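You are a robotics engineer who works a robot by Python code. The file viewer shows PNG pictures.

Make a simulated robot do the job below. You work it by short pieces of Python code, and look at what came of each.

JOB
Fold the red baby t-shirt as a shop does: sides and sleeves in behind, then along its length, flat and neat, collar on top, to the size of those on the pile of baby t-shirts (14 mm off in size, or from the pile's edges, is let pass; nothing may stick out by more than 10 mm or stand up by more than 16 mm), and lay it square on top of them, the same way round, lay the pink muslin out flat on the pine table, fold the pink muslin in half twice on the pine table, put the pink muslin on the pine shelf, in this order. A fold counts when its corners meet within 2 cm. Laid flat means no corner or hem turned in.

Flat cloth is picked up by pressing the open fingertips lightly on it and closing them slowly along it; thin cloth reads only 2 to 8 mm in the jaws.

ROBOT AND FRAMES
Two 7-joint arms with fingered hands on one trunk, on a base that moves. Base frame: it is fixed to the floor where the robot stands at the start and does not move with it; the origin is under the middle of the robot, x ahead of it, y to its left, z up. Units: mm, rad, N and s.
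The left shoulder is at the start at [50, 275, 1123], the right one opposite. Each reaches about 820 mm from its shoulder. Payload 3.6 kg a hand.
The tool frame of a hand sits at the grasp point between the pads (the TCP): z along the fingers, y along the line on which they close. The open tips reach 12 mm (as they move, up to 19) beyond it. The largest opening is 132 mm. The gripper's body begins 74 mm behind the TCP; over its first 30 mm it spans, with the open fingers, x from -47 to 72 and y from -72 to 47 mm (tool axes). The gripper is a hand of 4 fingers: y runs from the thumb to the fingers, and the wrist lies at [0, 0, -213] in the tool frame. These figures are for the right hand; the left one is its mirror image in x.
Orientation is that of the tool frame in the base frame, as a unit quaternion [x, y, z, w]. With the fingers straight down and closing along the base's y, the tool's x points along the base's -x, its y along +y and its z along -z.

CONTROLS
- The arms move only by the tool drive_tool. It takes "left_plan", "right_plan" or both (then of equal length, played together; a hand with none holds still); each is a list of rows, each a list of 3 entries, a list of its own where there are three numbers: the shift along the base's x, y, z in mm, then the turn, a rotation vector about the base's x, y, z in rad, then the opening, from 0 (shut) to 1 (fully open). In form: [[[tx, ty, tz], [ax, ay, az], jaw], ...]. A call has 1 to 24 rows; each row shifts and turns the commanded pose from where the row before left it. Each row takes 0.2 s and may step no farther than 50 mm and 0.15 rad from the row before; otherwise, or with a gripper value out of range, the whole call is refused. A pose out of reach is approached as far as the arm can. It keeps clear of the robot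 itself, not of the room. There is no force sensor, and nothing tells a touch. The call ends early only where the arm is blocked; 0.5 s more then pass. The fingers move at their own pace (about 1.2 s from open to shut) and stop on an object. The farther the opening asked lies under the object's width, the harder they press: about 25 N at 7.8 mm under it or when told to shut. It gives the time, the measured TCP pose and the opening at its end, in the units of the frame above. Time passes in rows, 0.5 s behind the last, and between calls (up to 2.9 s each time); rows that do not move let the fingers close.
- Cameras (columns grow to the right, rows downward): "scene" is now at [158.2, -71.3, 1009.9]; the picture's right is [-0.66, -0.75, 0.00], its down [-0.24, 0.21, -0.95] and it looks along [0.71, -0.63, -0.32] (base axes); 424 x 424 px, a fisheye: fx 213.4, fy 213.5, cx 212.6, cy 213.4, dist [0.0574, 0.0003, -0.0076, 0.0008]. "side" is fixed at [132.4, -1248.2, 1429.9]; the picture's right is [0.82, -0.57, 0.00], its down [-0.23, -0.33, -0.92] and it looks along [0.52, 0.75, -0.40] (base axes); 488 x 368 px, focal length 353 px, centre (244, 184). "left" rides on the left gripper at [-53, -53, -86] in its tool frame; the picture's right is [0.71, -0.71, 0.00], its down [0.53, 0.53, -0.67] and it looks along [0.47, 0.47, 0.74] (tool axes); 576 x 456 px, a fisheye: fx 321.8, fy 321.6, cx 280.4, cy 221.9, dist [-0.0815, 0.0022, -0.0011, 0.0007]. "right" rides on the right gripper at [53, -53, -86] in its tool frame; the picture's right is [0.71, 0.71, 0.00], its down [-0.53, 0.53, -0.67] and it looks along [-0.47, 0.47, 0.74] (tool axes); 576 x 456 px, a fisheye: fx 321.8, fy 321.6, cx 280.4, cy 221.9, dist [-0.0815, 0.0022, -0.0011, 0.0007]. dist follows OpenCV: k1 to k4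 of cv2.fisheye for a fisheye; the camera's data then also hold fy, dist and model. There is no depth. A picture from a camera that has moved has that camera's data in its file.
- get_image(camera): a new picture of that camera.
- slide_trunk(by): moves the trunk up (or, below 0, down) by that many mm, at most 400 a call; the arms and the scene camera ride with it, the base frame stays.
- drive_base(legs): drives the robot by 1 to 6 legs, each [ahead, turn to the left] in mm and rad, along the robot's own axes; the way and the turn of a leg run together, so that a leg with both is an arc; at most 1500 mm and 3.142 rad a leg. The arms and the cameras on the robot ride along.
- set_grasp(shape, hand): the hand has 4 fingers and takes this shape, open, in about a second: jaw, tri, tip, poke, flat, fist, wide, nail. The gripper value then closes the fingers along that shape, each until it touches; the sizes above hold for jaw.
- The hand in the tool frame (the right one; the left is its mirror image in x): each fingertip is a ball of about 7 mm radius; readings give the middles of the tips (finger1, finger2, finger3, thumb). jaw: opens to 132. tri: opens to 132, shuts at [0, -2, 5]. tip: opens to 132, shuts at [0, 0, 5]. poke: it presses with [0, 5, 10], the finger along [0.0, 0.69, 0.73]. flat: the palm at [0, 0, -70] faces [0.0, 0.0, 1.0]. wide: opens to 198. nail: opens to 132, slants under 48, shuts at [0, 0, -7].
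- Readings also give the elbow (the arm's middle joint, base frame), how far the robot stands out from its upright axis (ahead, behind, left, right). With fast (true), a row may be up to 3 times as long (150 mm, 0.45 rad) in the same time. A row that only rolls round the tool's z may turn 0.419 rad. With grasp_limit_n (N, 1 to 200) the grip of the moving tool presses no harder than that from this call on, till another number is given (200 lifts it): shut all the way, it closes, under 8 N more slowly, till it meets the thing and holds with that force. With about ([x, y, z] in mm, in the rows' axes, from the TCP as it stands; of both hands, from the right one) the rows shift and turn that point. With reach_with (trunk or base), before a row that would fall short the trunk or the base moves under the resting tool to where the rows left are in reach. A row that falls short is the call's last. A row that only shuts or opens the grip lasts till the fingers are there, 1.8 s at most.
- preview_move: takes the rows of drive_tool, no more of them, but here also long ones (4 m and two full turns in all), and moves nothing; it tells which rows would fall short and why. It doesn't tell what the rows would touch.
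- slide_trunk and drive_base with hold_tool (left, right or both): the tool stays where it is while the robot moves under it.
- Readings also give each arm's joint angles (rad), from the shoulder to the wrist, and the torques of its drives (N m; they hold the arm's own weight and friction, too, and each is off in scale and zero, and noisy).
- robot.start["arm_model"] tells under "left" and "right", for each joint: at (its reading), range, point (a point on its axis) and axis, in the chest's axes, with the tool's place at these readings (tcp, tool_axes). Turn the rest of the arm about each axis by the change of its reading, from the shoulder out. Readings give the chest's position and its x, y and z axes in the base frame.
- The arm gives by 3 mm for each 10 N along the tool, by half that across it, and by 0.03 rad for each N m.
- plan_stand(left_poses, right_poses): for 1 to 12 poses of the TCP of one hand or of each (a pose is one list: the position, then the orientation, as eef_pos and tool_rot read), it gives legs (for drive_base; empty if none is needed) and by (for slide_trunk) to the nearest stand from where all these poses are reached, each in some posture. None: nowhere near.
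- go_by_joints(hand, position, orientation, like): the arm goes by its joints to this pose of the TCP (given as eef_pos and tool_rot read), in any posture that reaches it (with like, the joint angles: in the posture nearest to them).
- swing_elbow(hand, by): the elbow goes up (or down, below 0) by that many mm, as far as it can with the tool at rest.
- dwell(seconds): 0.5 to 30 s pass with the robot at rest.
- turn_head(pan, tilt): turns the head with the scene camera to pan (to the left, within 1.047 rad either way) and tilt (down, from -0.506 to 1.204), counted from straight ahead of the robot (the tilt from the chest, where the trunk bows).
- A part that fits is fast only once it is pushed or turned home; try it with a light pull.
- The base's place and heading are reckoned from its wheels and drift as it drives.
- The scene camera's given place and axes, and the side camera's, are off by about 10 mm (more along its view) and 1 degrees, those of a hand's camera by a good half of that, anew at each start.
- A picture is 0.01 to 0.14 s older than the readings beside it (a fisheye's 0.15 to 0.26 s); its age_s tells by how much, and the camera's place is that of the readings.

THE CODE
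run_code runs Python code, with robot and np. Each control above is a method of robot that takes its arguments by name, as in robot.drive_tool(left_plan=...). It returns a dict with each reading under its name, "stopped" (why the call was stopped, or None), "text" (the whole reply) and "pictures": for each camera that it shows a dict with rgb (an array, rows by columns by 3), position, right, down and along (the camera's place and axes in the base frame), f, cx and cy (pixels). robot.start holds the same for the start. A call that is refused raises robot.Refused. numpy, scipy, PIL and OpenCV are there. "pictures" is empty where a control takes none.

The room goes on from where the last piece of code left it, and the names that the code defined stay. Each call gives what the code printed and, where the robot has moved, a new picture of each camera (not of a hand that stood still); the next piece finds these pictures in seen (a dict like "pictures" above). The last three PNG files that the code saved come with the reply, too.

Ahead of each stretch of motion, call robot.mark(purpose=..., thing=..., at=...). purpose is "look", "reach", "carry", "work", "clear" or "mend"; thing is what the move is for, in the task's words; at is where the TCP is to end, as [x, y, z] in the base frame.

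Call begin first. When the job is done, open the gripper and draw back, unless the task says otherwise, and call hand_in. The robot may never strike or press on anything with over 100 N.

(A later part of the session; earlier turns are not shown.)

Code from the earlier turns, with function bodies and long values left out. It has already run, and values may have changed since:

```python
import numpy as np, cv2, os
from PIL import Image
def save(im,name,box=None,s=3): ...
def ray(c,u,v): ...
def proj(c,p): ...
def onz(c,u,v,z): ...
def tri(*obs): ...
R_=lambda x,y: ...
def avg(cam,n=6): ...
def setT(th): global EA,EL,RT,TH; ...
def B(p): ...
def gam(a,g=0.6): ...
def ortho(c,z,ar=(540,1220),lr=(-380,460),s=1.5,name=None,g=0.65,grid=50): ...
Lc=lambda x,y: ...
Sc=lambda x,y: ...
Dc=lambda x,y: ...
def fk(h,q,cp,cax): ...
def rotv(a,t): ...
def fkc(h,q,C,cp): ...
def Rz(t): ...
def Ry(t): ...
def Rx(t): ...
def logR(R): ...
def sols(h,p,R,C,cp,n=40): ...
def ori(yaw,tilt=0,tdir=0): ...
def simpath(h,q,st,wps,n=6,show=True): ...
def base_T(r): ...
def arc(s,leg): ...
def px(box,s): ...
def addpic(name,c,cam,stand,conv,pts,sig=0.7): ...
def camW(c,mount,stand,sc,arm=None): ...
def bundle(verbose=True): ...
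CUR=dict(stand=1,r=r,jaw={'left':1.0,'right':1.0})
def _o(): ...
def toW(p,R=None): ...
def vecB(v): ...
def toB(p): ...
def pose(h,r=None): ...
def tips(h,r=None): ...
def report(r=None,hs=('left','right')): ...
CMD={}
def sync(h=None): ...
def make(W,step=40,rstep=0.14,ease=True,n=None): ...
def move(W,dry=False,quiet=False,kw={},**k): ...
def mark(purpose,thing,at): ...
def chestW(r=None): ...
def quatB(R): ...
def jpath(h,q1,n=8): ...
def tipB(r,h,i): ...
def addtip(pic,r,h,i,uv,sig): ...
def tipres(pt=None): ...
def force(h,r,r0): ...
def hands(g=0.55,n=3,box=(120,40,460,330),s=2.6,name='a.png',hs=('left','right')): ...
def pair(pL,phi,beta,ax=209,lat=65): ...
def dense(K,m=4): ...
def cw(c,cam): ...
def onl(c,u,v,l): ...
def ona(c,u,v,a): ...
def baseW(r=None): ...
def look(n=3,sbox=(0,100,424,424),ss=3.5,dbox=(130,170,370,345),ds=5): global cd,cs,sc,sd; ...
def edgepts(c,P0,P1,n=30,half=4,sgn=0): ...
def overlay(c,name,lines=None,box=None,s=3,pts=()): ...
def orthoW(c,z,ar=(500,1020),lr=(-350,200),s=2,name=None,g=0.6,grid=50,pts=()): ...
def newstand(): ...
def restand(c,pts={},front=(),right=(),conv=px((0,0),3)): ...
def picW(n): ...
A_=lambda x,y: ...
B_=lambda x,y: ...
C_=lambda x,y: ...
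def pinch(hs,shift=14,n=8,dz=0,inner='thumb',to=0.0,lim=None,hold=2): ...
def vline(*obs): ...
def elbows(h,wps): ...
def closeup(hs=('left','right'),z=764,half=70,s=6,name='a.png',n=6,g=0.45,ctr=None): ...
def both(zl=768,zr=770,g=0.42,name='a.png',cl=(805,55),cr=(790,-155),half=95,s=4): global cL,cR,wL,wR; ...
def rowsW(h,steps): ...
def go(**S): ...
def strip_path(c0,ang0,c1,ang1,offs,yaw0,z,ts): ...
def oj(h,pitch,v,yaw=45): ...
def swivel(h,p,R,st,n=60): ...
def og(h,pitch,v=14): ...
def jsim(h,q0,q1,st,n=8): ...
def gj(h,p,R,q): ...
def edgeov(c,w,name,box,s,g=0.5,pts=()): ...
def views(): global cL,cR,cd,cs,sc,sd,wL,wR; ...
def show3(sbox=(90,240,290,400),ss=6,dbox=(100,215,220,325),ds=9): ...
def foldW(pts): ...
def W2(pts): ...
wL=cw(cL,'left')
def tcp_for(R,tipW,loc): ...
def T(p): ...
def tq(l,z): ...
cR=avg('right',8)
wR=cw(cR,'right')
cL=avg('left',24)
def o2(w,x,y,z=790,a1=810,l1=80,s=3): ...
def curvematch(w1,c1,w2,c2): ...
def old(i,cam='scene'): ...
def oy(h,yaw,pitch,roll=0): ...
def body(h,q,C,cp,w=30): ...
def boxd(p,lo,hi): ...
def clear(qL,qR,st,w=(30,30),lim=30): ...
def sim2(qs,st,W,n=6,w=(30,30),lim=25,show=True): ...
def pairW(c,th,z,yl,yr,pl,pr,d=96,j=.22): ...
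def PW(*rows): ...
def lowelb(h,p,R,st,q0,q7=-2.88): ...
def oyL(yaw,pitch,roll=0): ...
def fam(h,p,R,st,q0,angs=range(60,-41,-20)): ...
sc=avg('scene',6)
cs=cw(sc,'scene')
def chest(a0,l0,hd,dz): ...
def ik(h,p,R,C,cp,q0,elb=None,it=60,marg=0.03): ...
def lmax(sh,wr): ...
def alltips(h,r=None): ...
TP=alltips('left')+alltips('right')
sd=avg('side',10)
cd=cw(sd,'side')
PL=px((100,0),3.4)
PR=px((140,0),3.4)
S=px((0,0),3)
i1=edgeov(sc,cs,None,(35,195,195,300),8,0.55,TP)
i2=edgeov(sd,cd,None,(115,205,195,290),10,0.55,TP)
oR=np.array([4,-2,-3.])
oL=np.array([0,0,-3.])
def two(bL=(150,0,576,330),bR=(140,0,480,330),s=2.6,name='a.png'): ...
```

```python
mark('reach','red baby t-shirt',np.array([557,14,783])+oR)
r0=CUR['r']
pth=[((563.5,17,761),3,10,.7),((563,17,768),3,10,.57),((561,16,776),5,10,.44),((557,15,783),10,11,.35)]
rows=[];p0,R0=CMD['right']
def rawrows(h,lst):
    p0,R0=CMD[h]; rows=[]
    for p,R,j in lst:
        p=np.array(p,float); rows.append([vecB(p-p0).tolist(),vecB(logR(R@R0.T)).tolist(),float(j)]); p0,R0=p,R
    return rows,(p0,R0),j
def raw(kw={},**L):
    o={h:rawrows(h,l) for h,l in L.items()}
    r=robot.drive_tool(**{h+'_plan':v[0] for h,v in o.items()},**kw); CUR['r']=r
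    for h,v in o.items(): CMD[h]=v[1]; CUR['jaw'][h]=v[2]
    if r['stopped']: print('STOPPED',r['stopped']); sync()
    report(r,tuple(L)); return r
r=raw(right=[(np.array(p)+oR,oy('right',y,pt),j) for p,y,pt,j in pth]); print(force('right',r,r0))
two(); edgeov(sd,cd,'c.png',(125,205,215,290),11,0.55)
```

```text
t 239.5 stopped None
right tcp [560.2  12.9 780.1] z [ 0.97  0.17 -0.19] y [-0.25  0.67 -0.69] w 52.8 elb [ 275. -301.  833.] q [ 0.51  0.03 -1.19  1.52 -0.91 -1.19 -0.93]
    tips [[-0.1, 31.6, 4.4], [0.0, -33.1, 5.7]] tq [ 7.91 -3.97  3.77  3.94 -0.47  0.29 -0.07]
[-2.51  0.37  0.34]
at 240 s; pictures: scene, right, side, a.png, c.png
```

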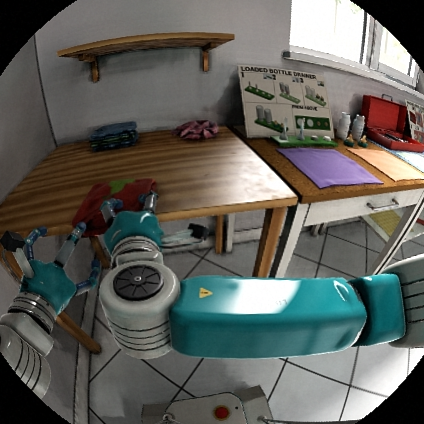

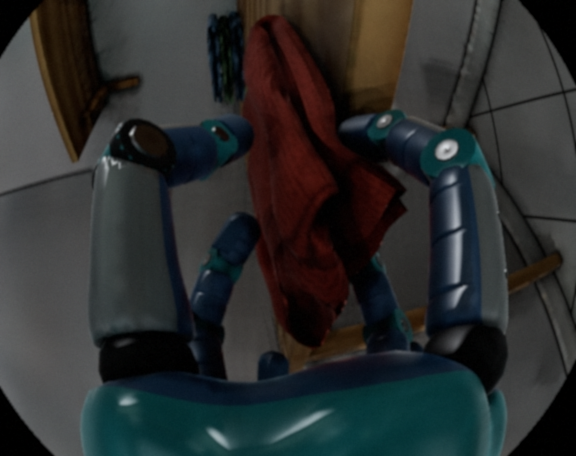

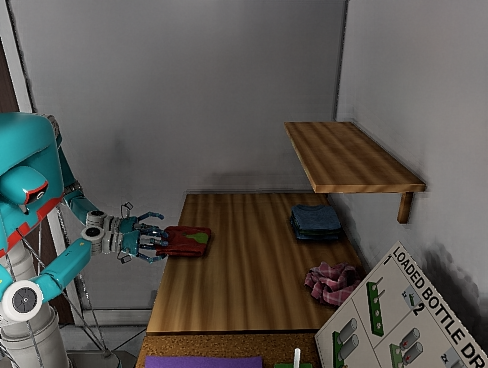

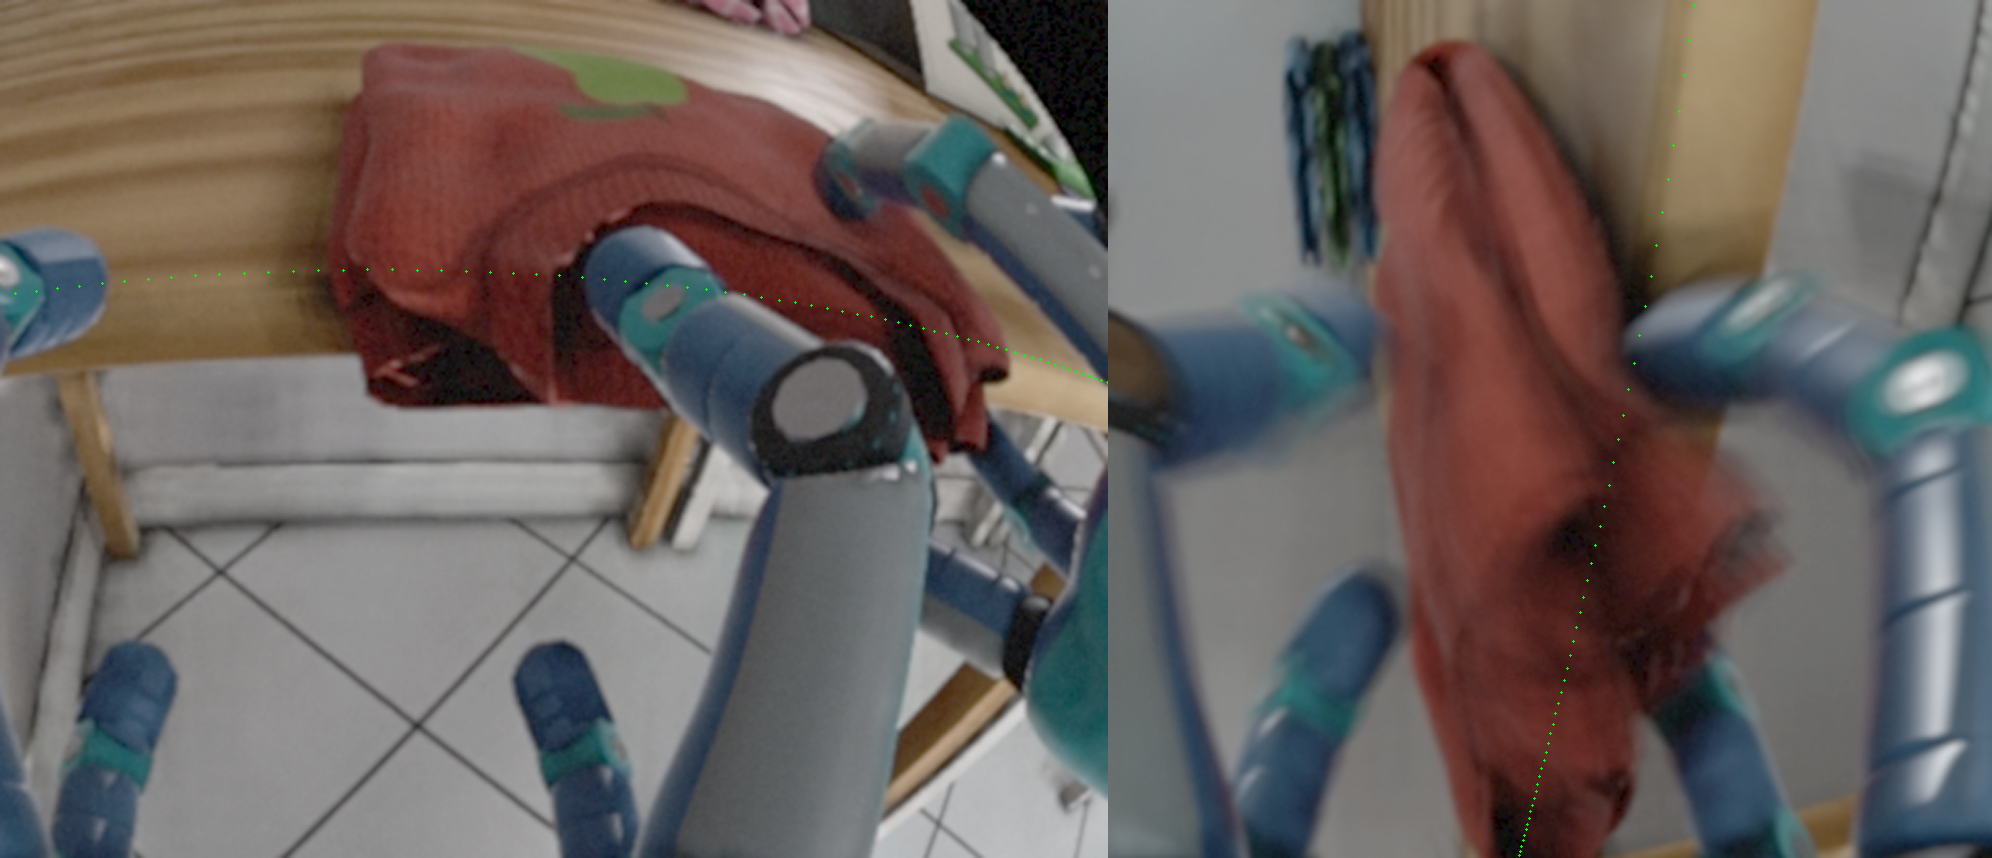

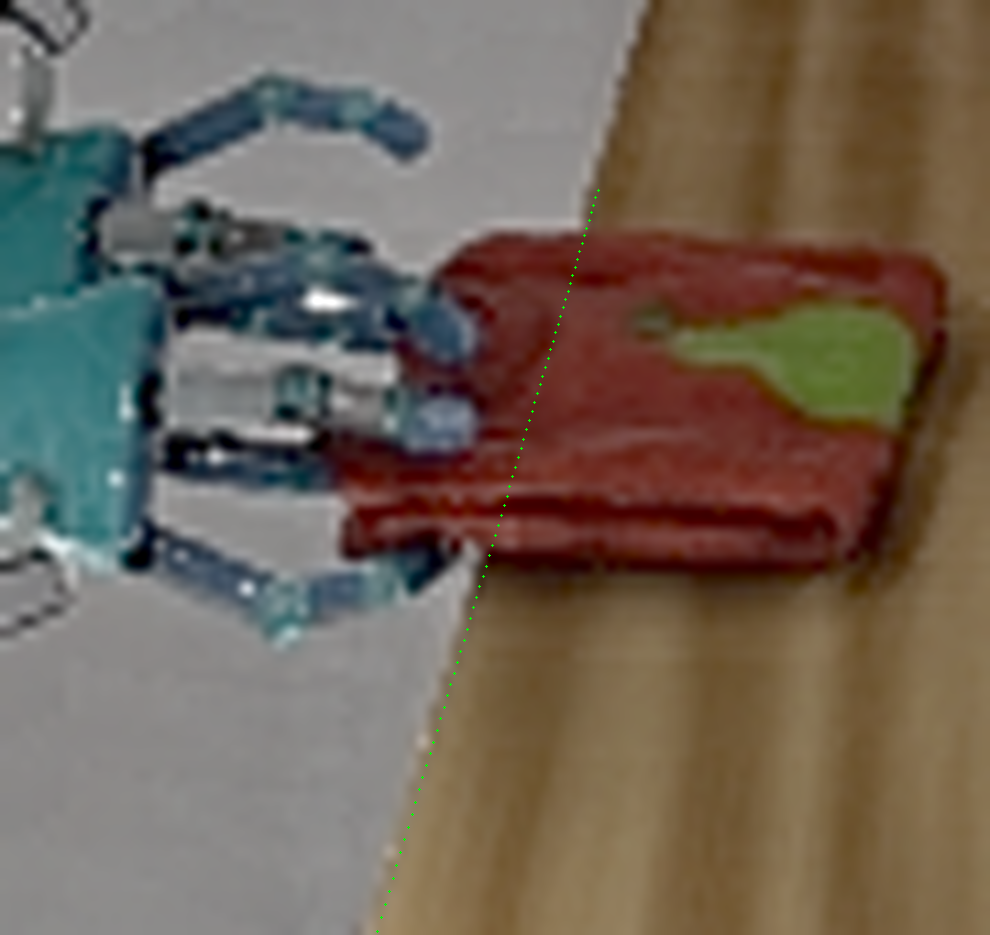

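```python
two(); r=robot.get_image(camera='right'); print({k:r[k] for k in ('right_gripper_width','right_fingertips') if k in r})
TP=alltips('right'); print(np.round(TP,1)-oR)
```

```text
{}
[[560.7  -8.3 759.6]
 [552.4  36.9 760.4]
 [561.5  39.7 804.5]
 [570.1  -6.5 805. ]]
at 240 s; pictures: a.png
```

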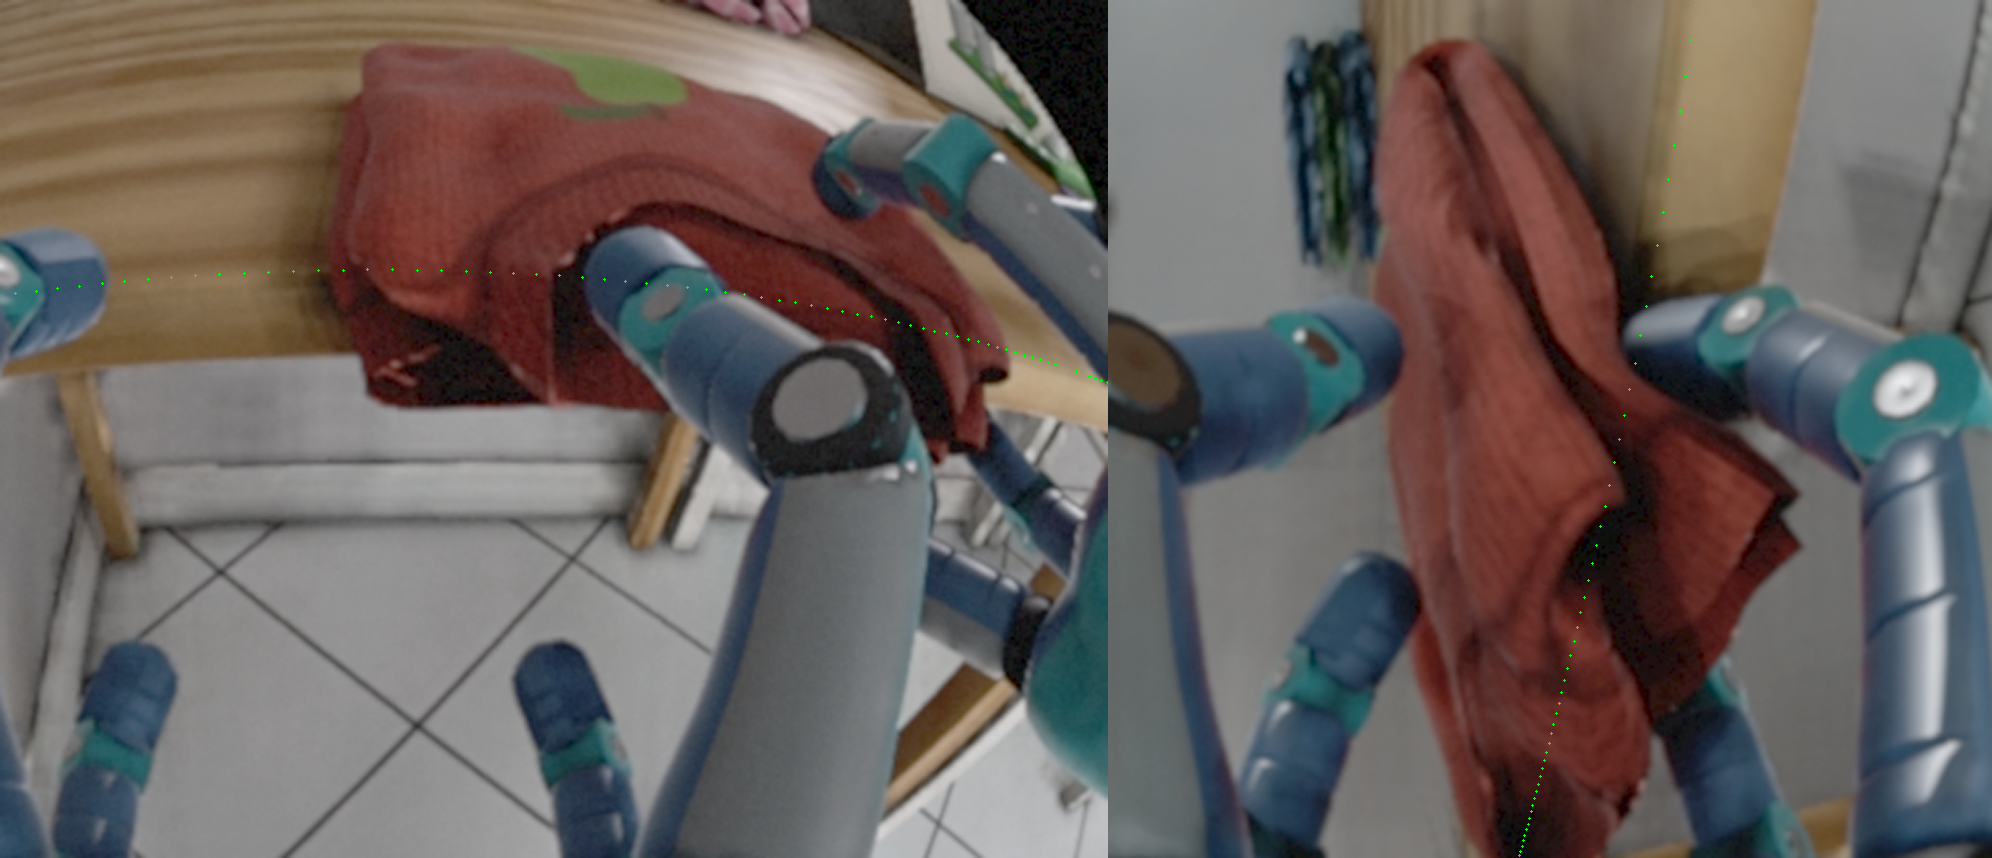

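```python
mark('reach','red baby t-shirt',np.array([562.5,10.5,789])+oR)
pth=[((558,14.5,787),16,12,.35),((559.5,13.5,790),23.5,13,.35),((561,12,790.5),31,13,.35),((562.5,10.5,790),37,13,.35),((562.5,10.5,790),37,13,.35),((562.5,10.5,790),37,13,0)]
r=raw(right=[(np.array(p)+oR,oy('right',y,pt),j) for p,y,pt,j in pth],kw=dict(grasp_limit_n=12))
print(np.round(alltips('right'),1)-oR)
views(); two(); edgeov(sd,cd,'c.png',(125,205,215,290),11,0.55); edgeov(sc,cs,'b.png',(35,170,195,290),8,0.55)
```

```text
t 242.8 stopped None
right tcp [566.1   8.4 786.8] z [ 0.78  0.59 -0.23] y [-0.55  0.47 -0.69] w 17.7 elb [ 319. -393.  865.] q [ 0.63  0.35 -1.21  1.71 -0.59 -0.73 -1.02]
    tips [[0.1, 17.3, 5.7], [0.4, -16.6, 5.2]] tq [ 9.03 -1.17  5.23  3.61 -0.41  0.26 -0.07]
[[570.6   3.4 777.8]
 [557.   21.8 776.5]
 [561.5  24.7 800.9]
 [575.4   5.4 799.8]]
at 244 s; pictures: scene, right, side, a.png, c.png, b.png
```

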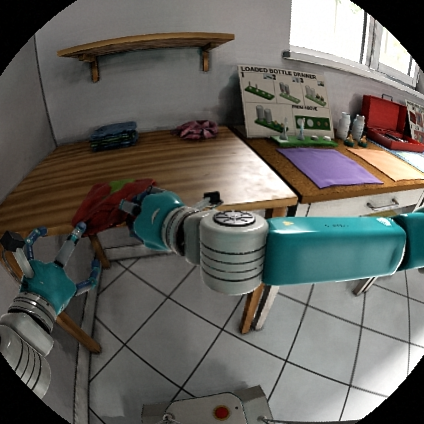

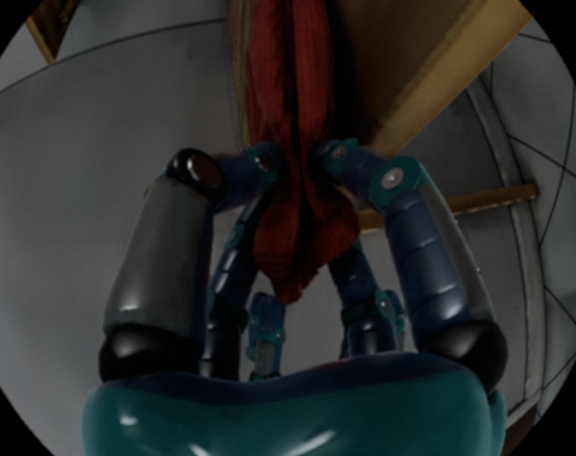

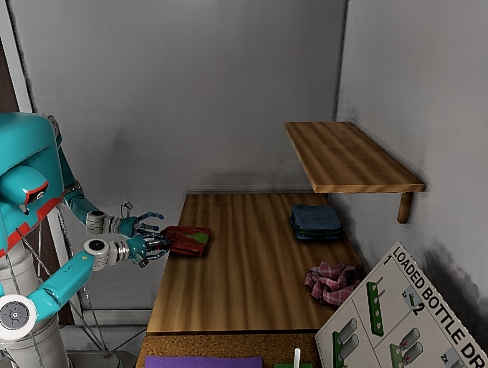

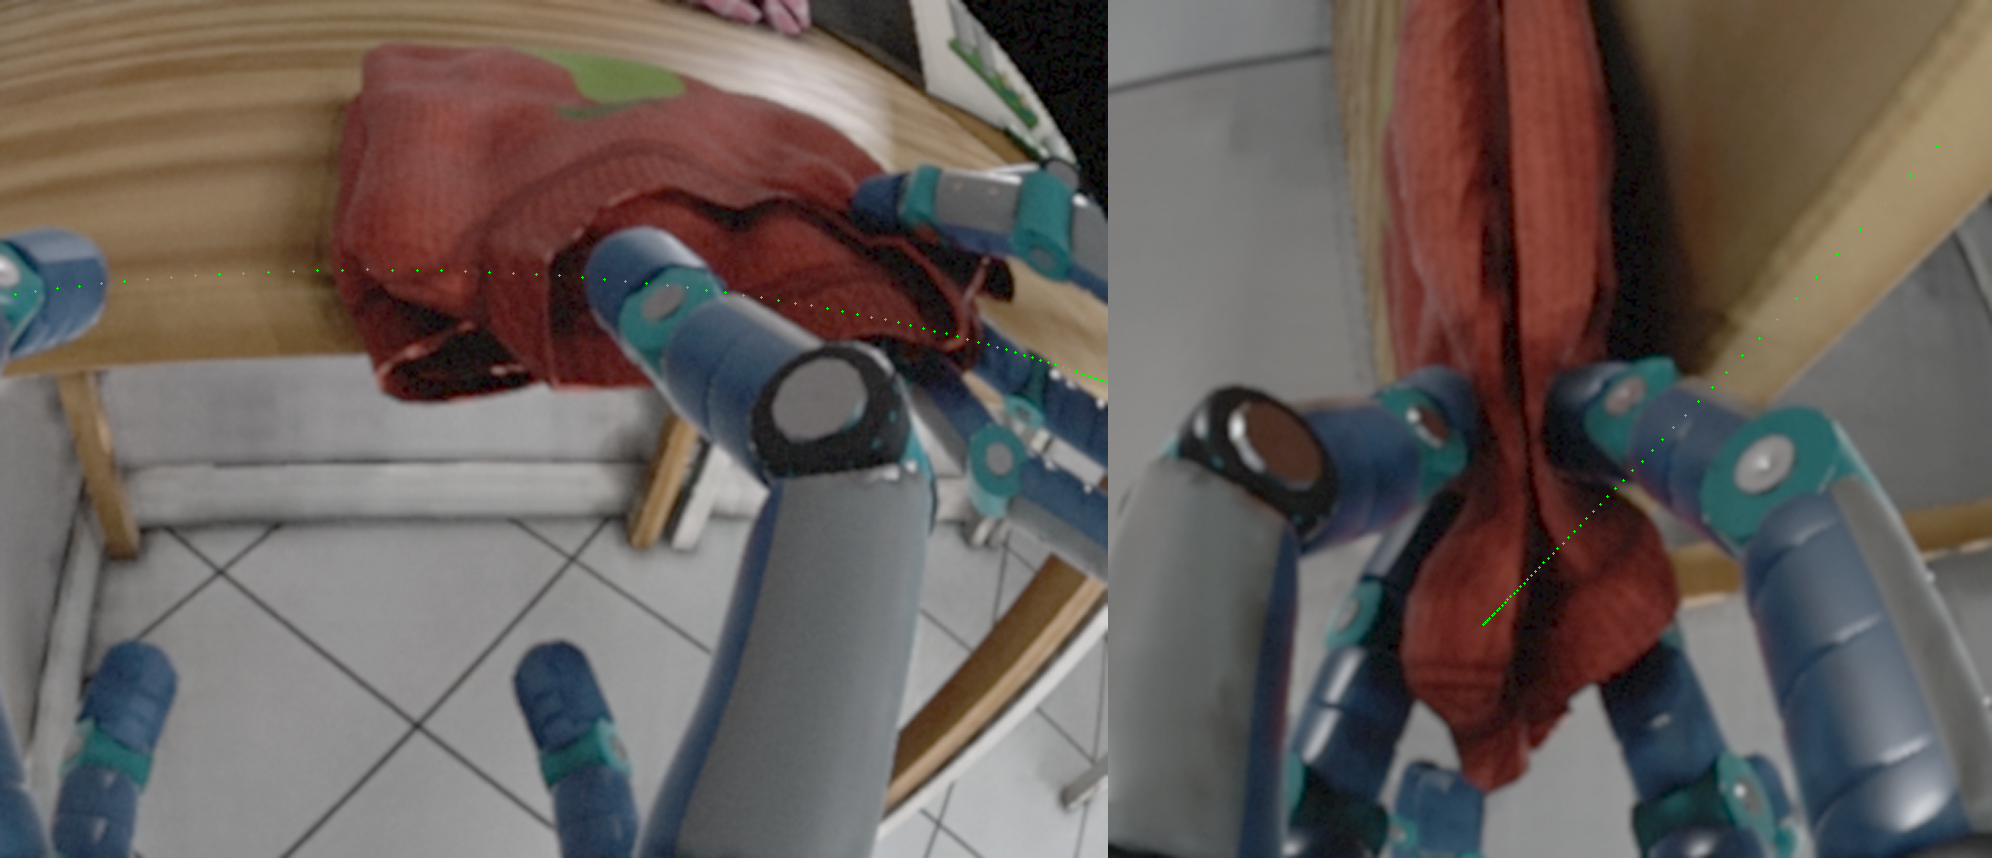

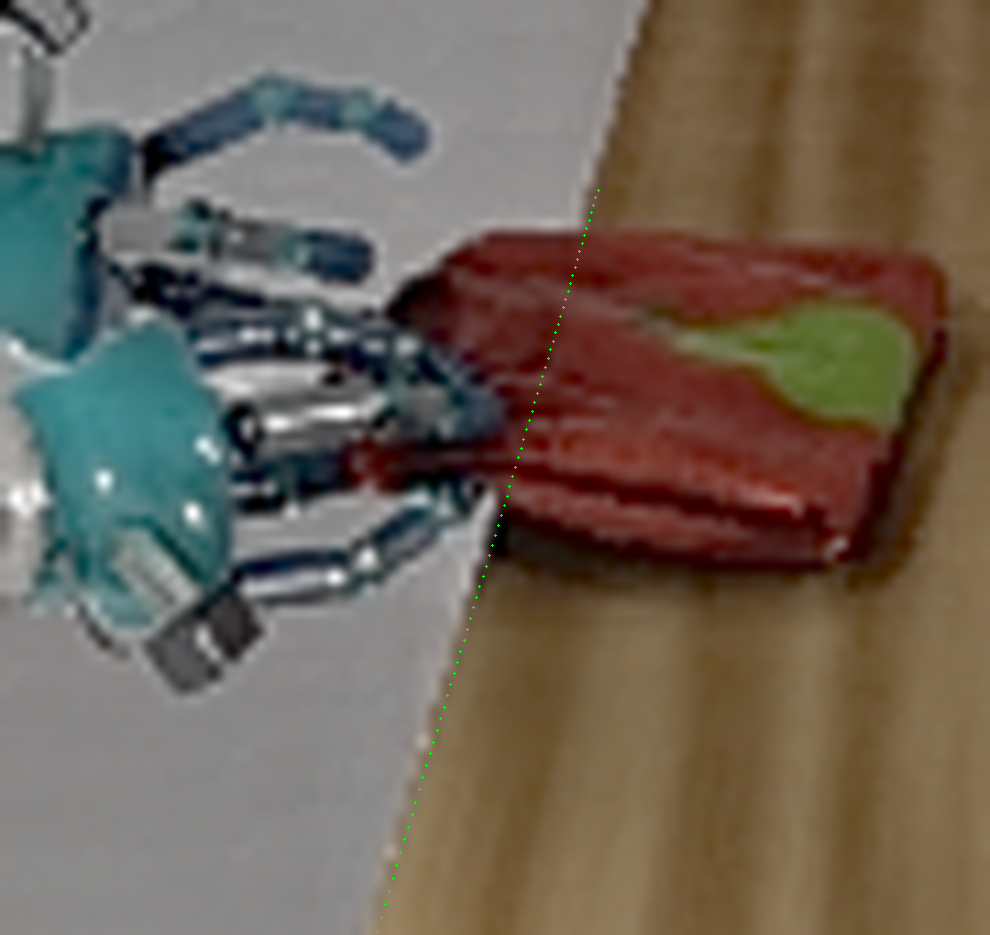

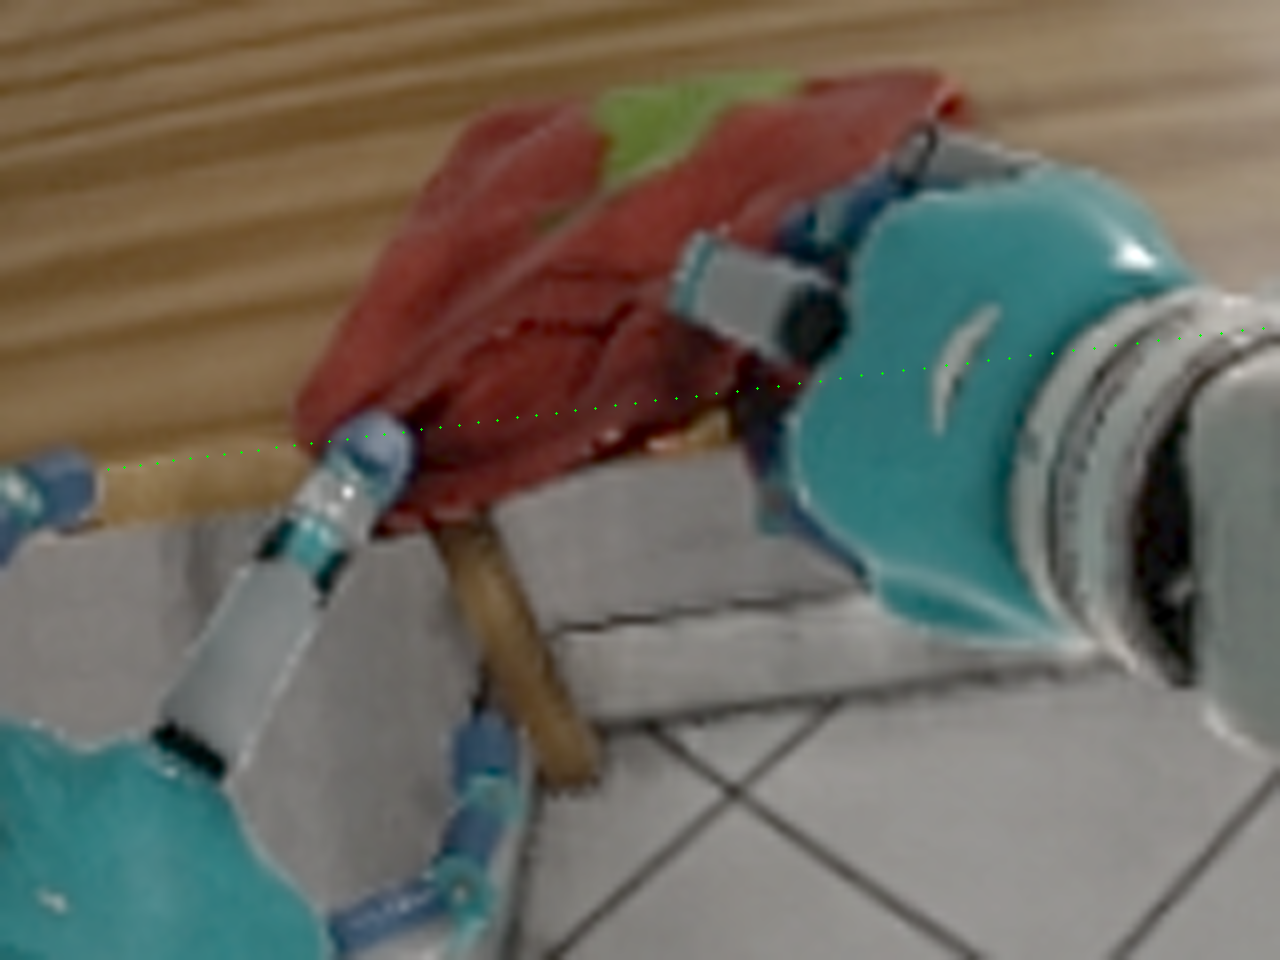

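```python
mark('reach','red baby t-shirt',np.array([568,103,790])+oL)
pL=[((516,124,763),-1,10,.7),((530,114,766),0,10,.7),((545,105,768),0,10,.7),((555,101,769),0,10,.59),((560,100,769),0,10,.48),((560,100,769),0,10,.48),((561,101,777),0,10,.38),((561,102,785),0,11,.38),((563,103,791),0,11,.38),((568,103,791),0,11,.38)]
pr,Rr=CMD['right']
r=raw(left=[(np.array(p)+oL,oy('left',y,pt),j) for p,y,pt,j in pL],right=[(pr+[0,0,-min(4,k+1)],Rr,0) for k in range(len(pL))])
print(np.round(alltips('left'),1)-oL)
views(); two(bL=(100,40,500,380)  ,bR=(140,40,480,380)); edgeov(sd,cd,'c.png',(125,205,215,290),11,0.55); edgeov(sc,cs,'b.png',(35,170,195,290),8,0.55)
```

```text
t 246.0 stopped None
left tcp [567.1 103.  788. ] z [ 0.98 -0.   -0.19] y [-0.14  0.71 -0.69] w 49.2 elb [165. 318. 810.] q [ 0.11  0.34 -0.77  1.95  2.24  0.94  0.41]
    tips [[0.4, 30.3, 5.7], [0.1, -31.0, 5.0]] tq [ 5.07 -0.59  1.71  3.7  -0.28 -0.25  0.01]
right tcp [565.8   8.4 782.7] z [ 0.78  0.58 -0.23] y [-0.55  0.47 -0.69] w 2.7 elb [ 317. -392.  864.] q [ 0.63  0.35 -1.21  1.7  -0.6  -0.72 -1.01]
    tips [[-0.6, 11.0, 6.6], [0.4, -10.9, 5.9]] tq [ 9.13 -0.44  5.18  3.43 -0.41  0.2  -0.06]
[[576.3 126.6 812. ]
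 [568.5 124.3 768.7]
 [567.9  81.2 768.7]
 [576.3  80.9 811.3]]
at 246 s; pictures: scene, right, left, side, a.png, c.png, b.png
```

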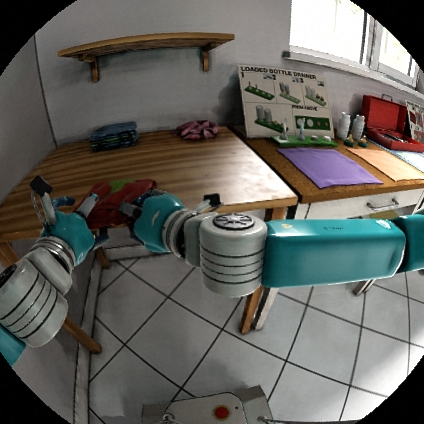

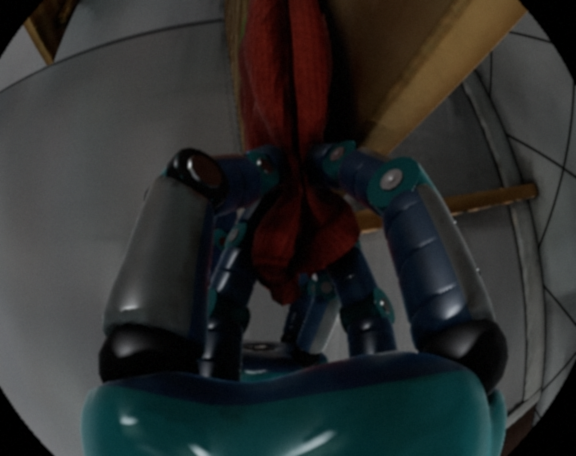

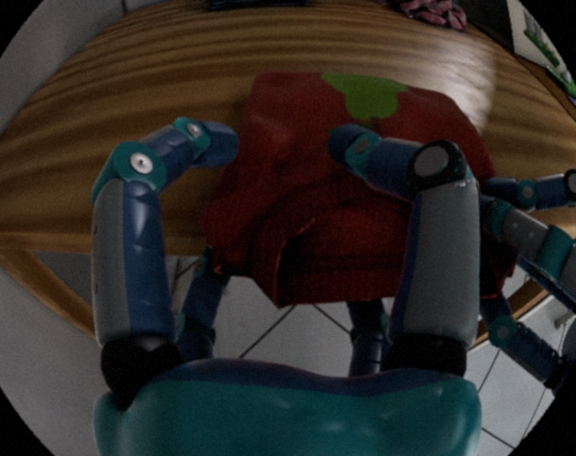

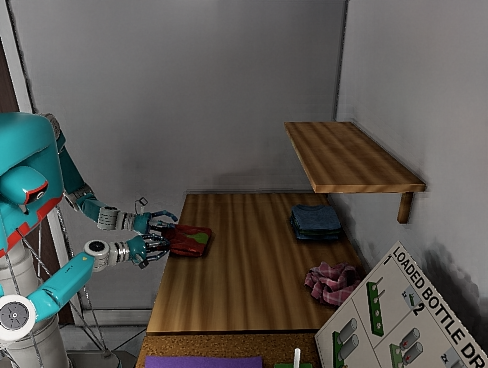

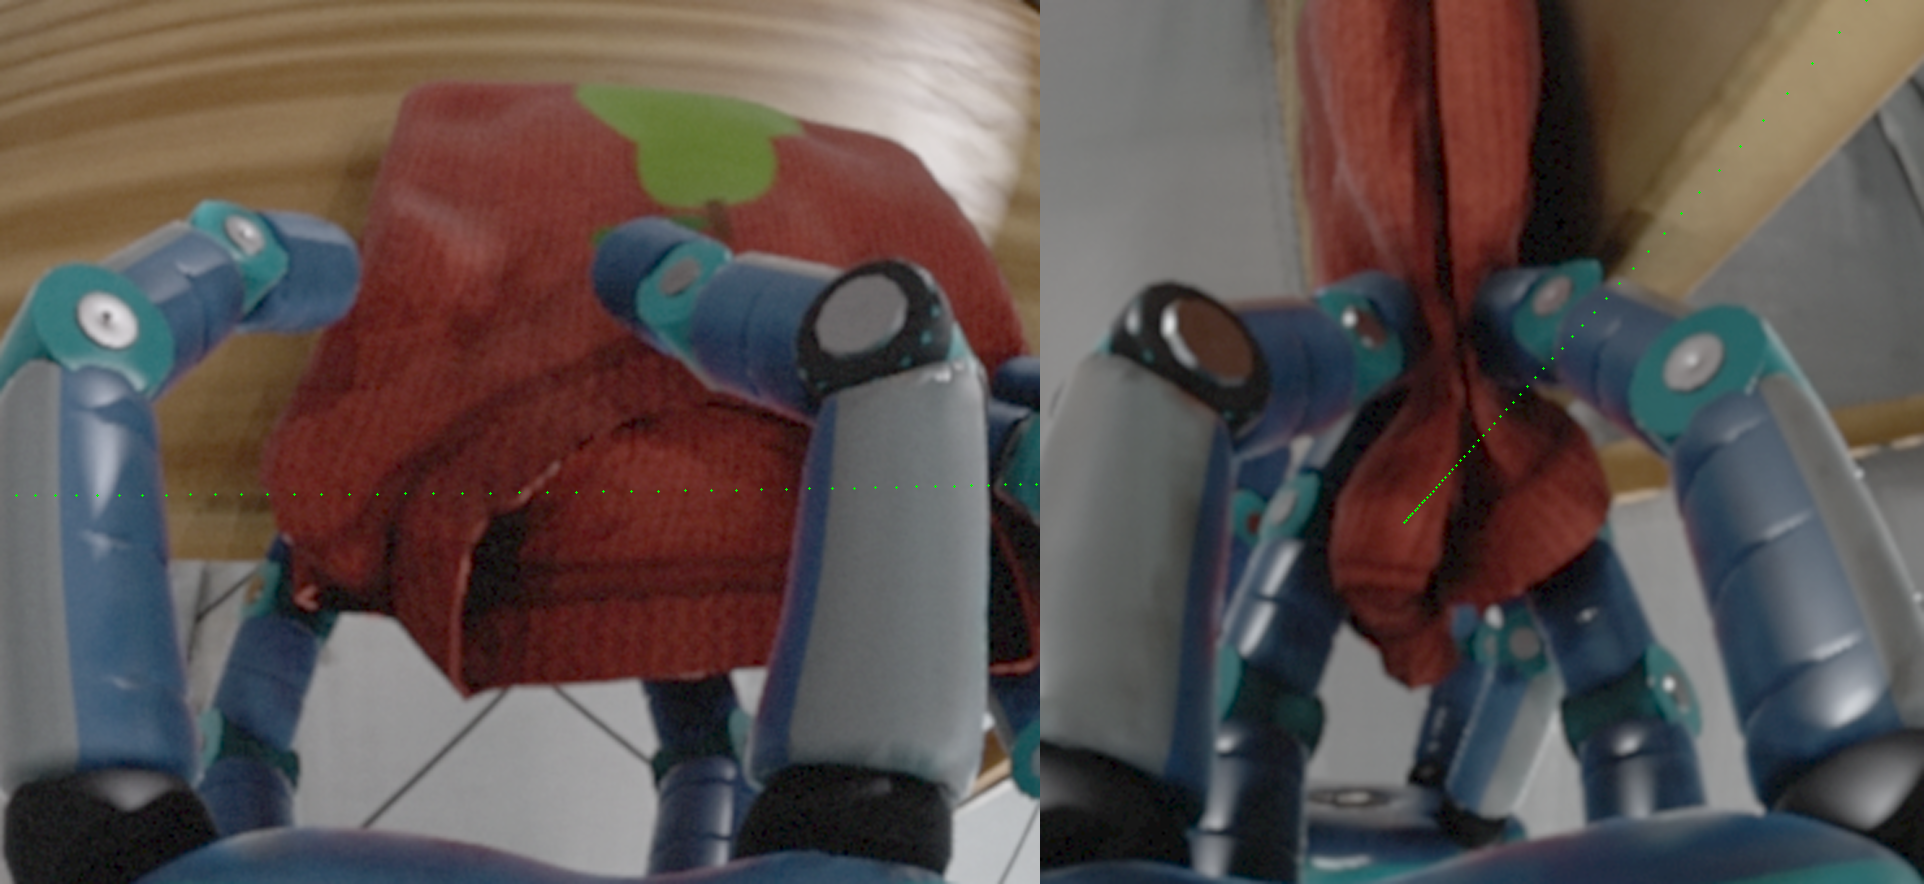

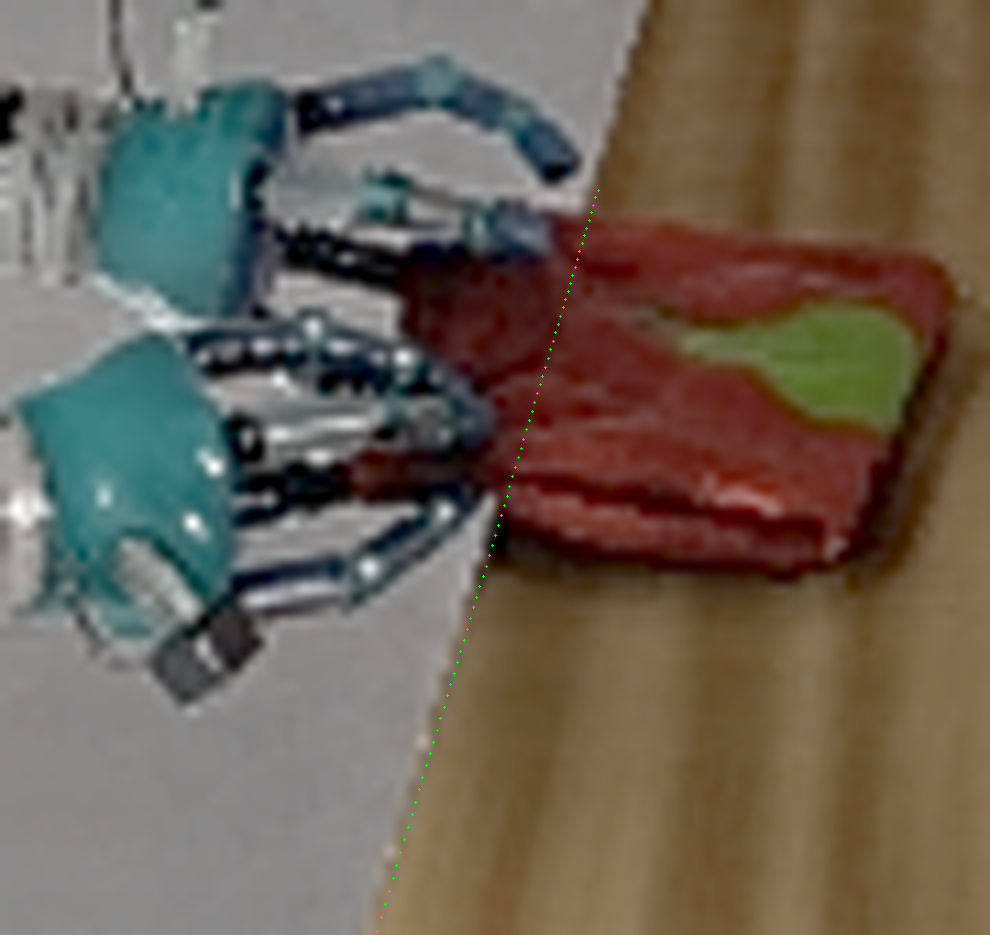

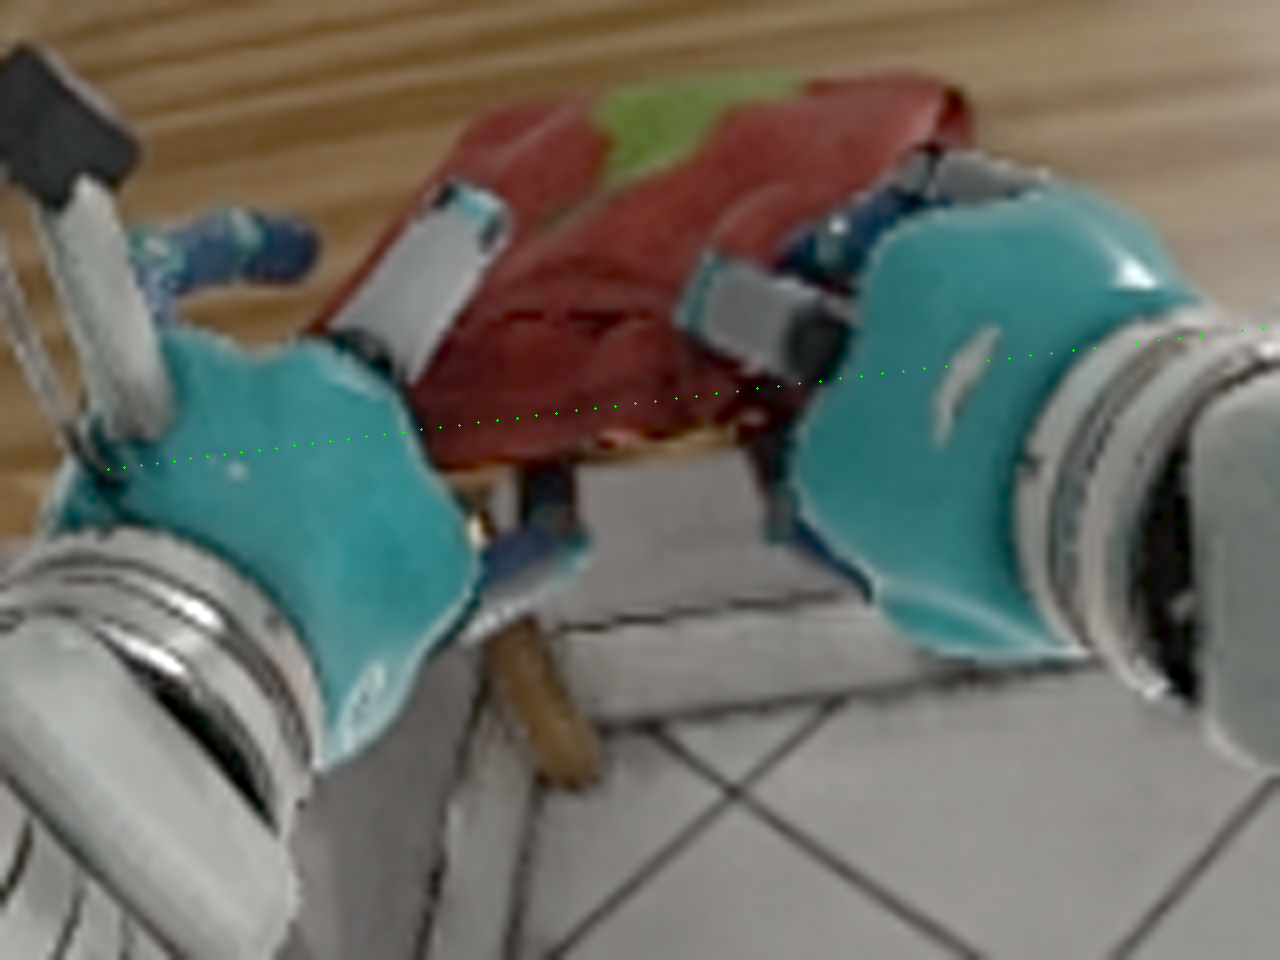

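```python
PL=px((100,40),2.6)
for n,uv,z in [('side',(262,470),787),('side2',(320,360),785),('shoulder',(335,585),787),('hem',(350,612),775),('neck',(467,695),783),('foldL',(408,92),775),('foldR',(800,125),778)]: print(n,onz(wL,*PL(*uv),z-3).round(1))
print(CUR['r']['right_fingertips'])
mark('reach','red baby t-shirt',np.array([569,101,786])+oL)
r=raw(left=[(np.array([569,101.5,790])+oL,oy('left',0,11),.38),(np.array([569,101.5,790])+oL,oy('left',0,11),0)],kw=dict(grasp_limit_n=12))
print(r['left_fingertips'],r['right_fingertips'])
views(); two(bL=(100,40,500,380),bR=(140,40,480,380))
```

```text
side [562.8 133.9 784. ]
side2 [586.9 128.3 782. ]
shoulder [543.9 121.4 784. ]
hem [546.2 121.2 772. ]
neck [530.1 104.3 780. ]
foldL [704.7 120.7 772. ]
foldR [689.7  10.8 775. ]
[[11.3, 0.0, 7.1], [-0.6, 11.0, 6.6], [-10.6, 0.0, 6.5], [0.4, -10.9, 5.9]]
t 247.7 stopped None
left tcp [568.8 101.3 786.5] z [ 0.98 -0.   -0.19] y [-0.13  0.71 -0.69] w 9.6 elb [167. 316. 810.] q [ 0.11  0.34 -0.77  1.94  2.23  0.93  0.42]
    tips [[-0.1, 13.6, 7.8], [-0.8, -13.4, 7.2]] tq [ 4.83  0.06  1.73  4.35 -0.57 -0.21  0.05]
[[-14.1, -0.1, 6.4], [-0.1, 13.6, 7.8], [15.4, 0.5, 5.5], [-0.8, -13.4, 7.2]] [[11.3, 0.0, 7.1], [-0.6, 11.0, 6.6], [-10.6, 0.0, 6.5], [0.4, -10.9, 5.9]]
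at 248 s; pictures: scene, left, side, a.png
```

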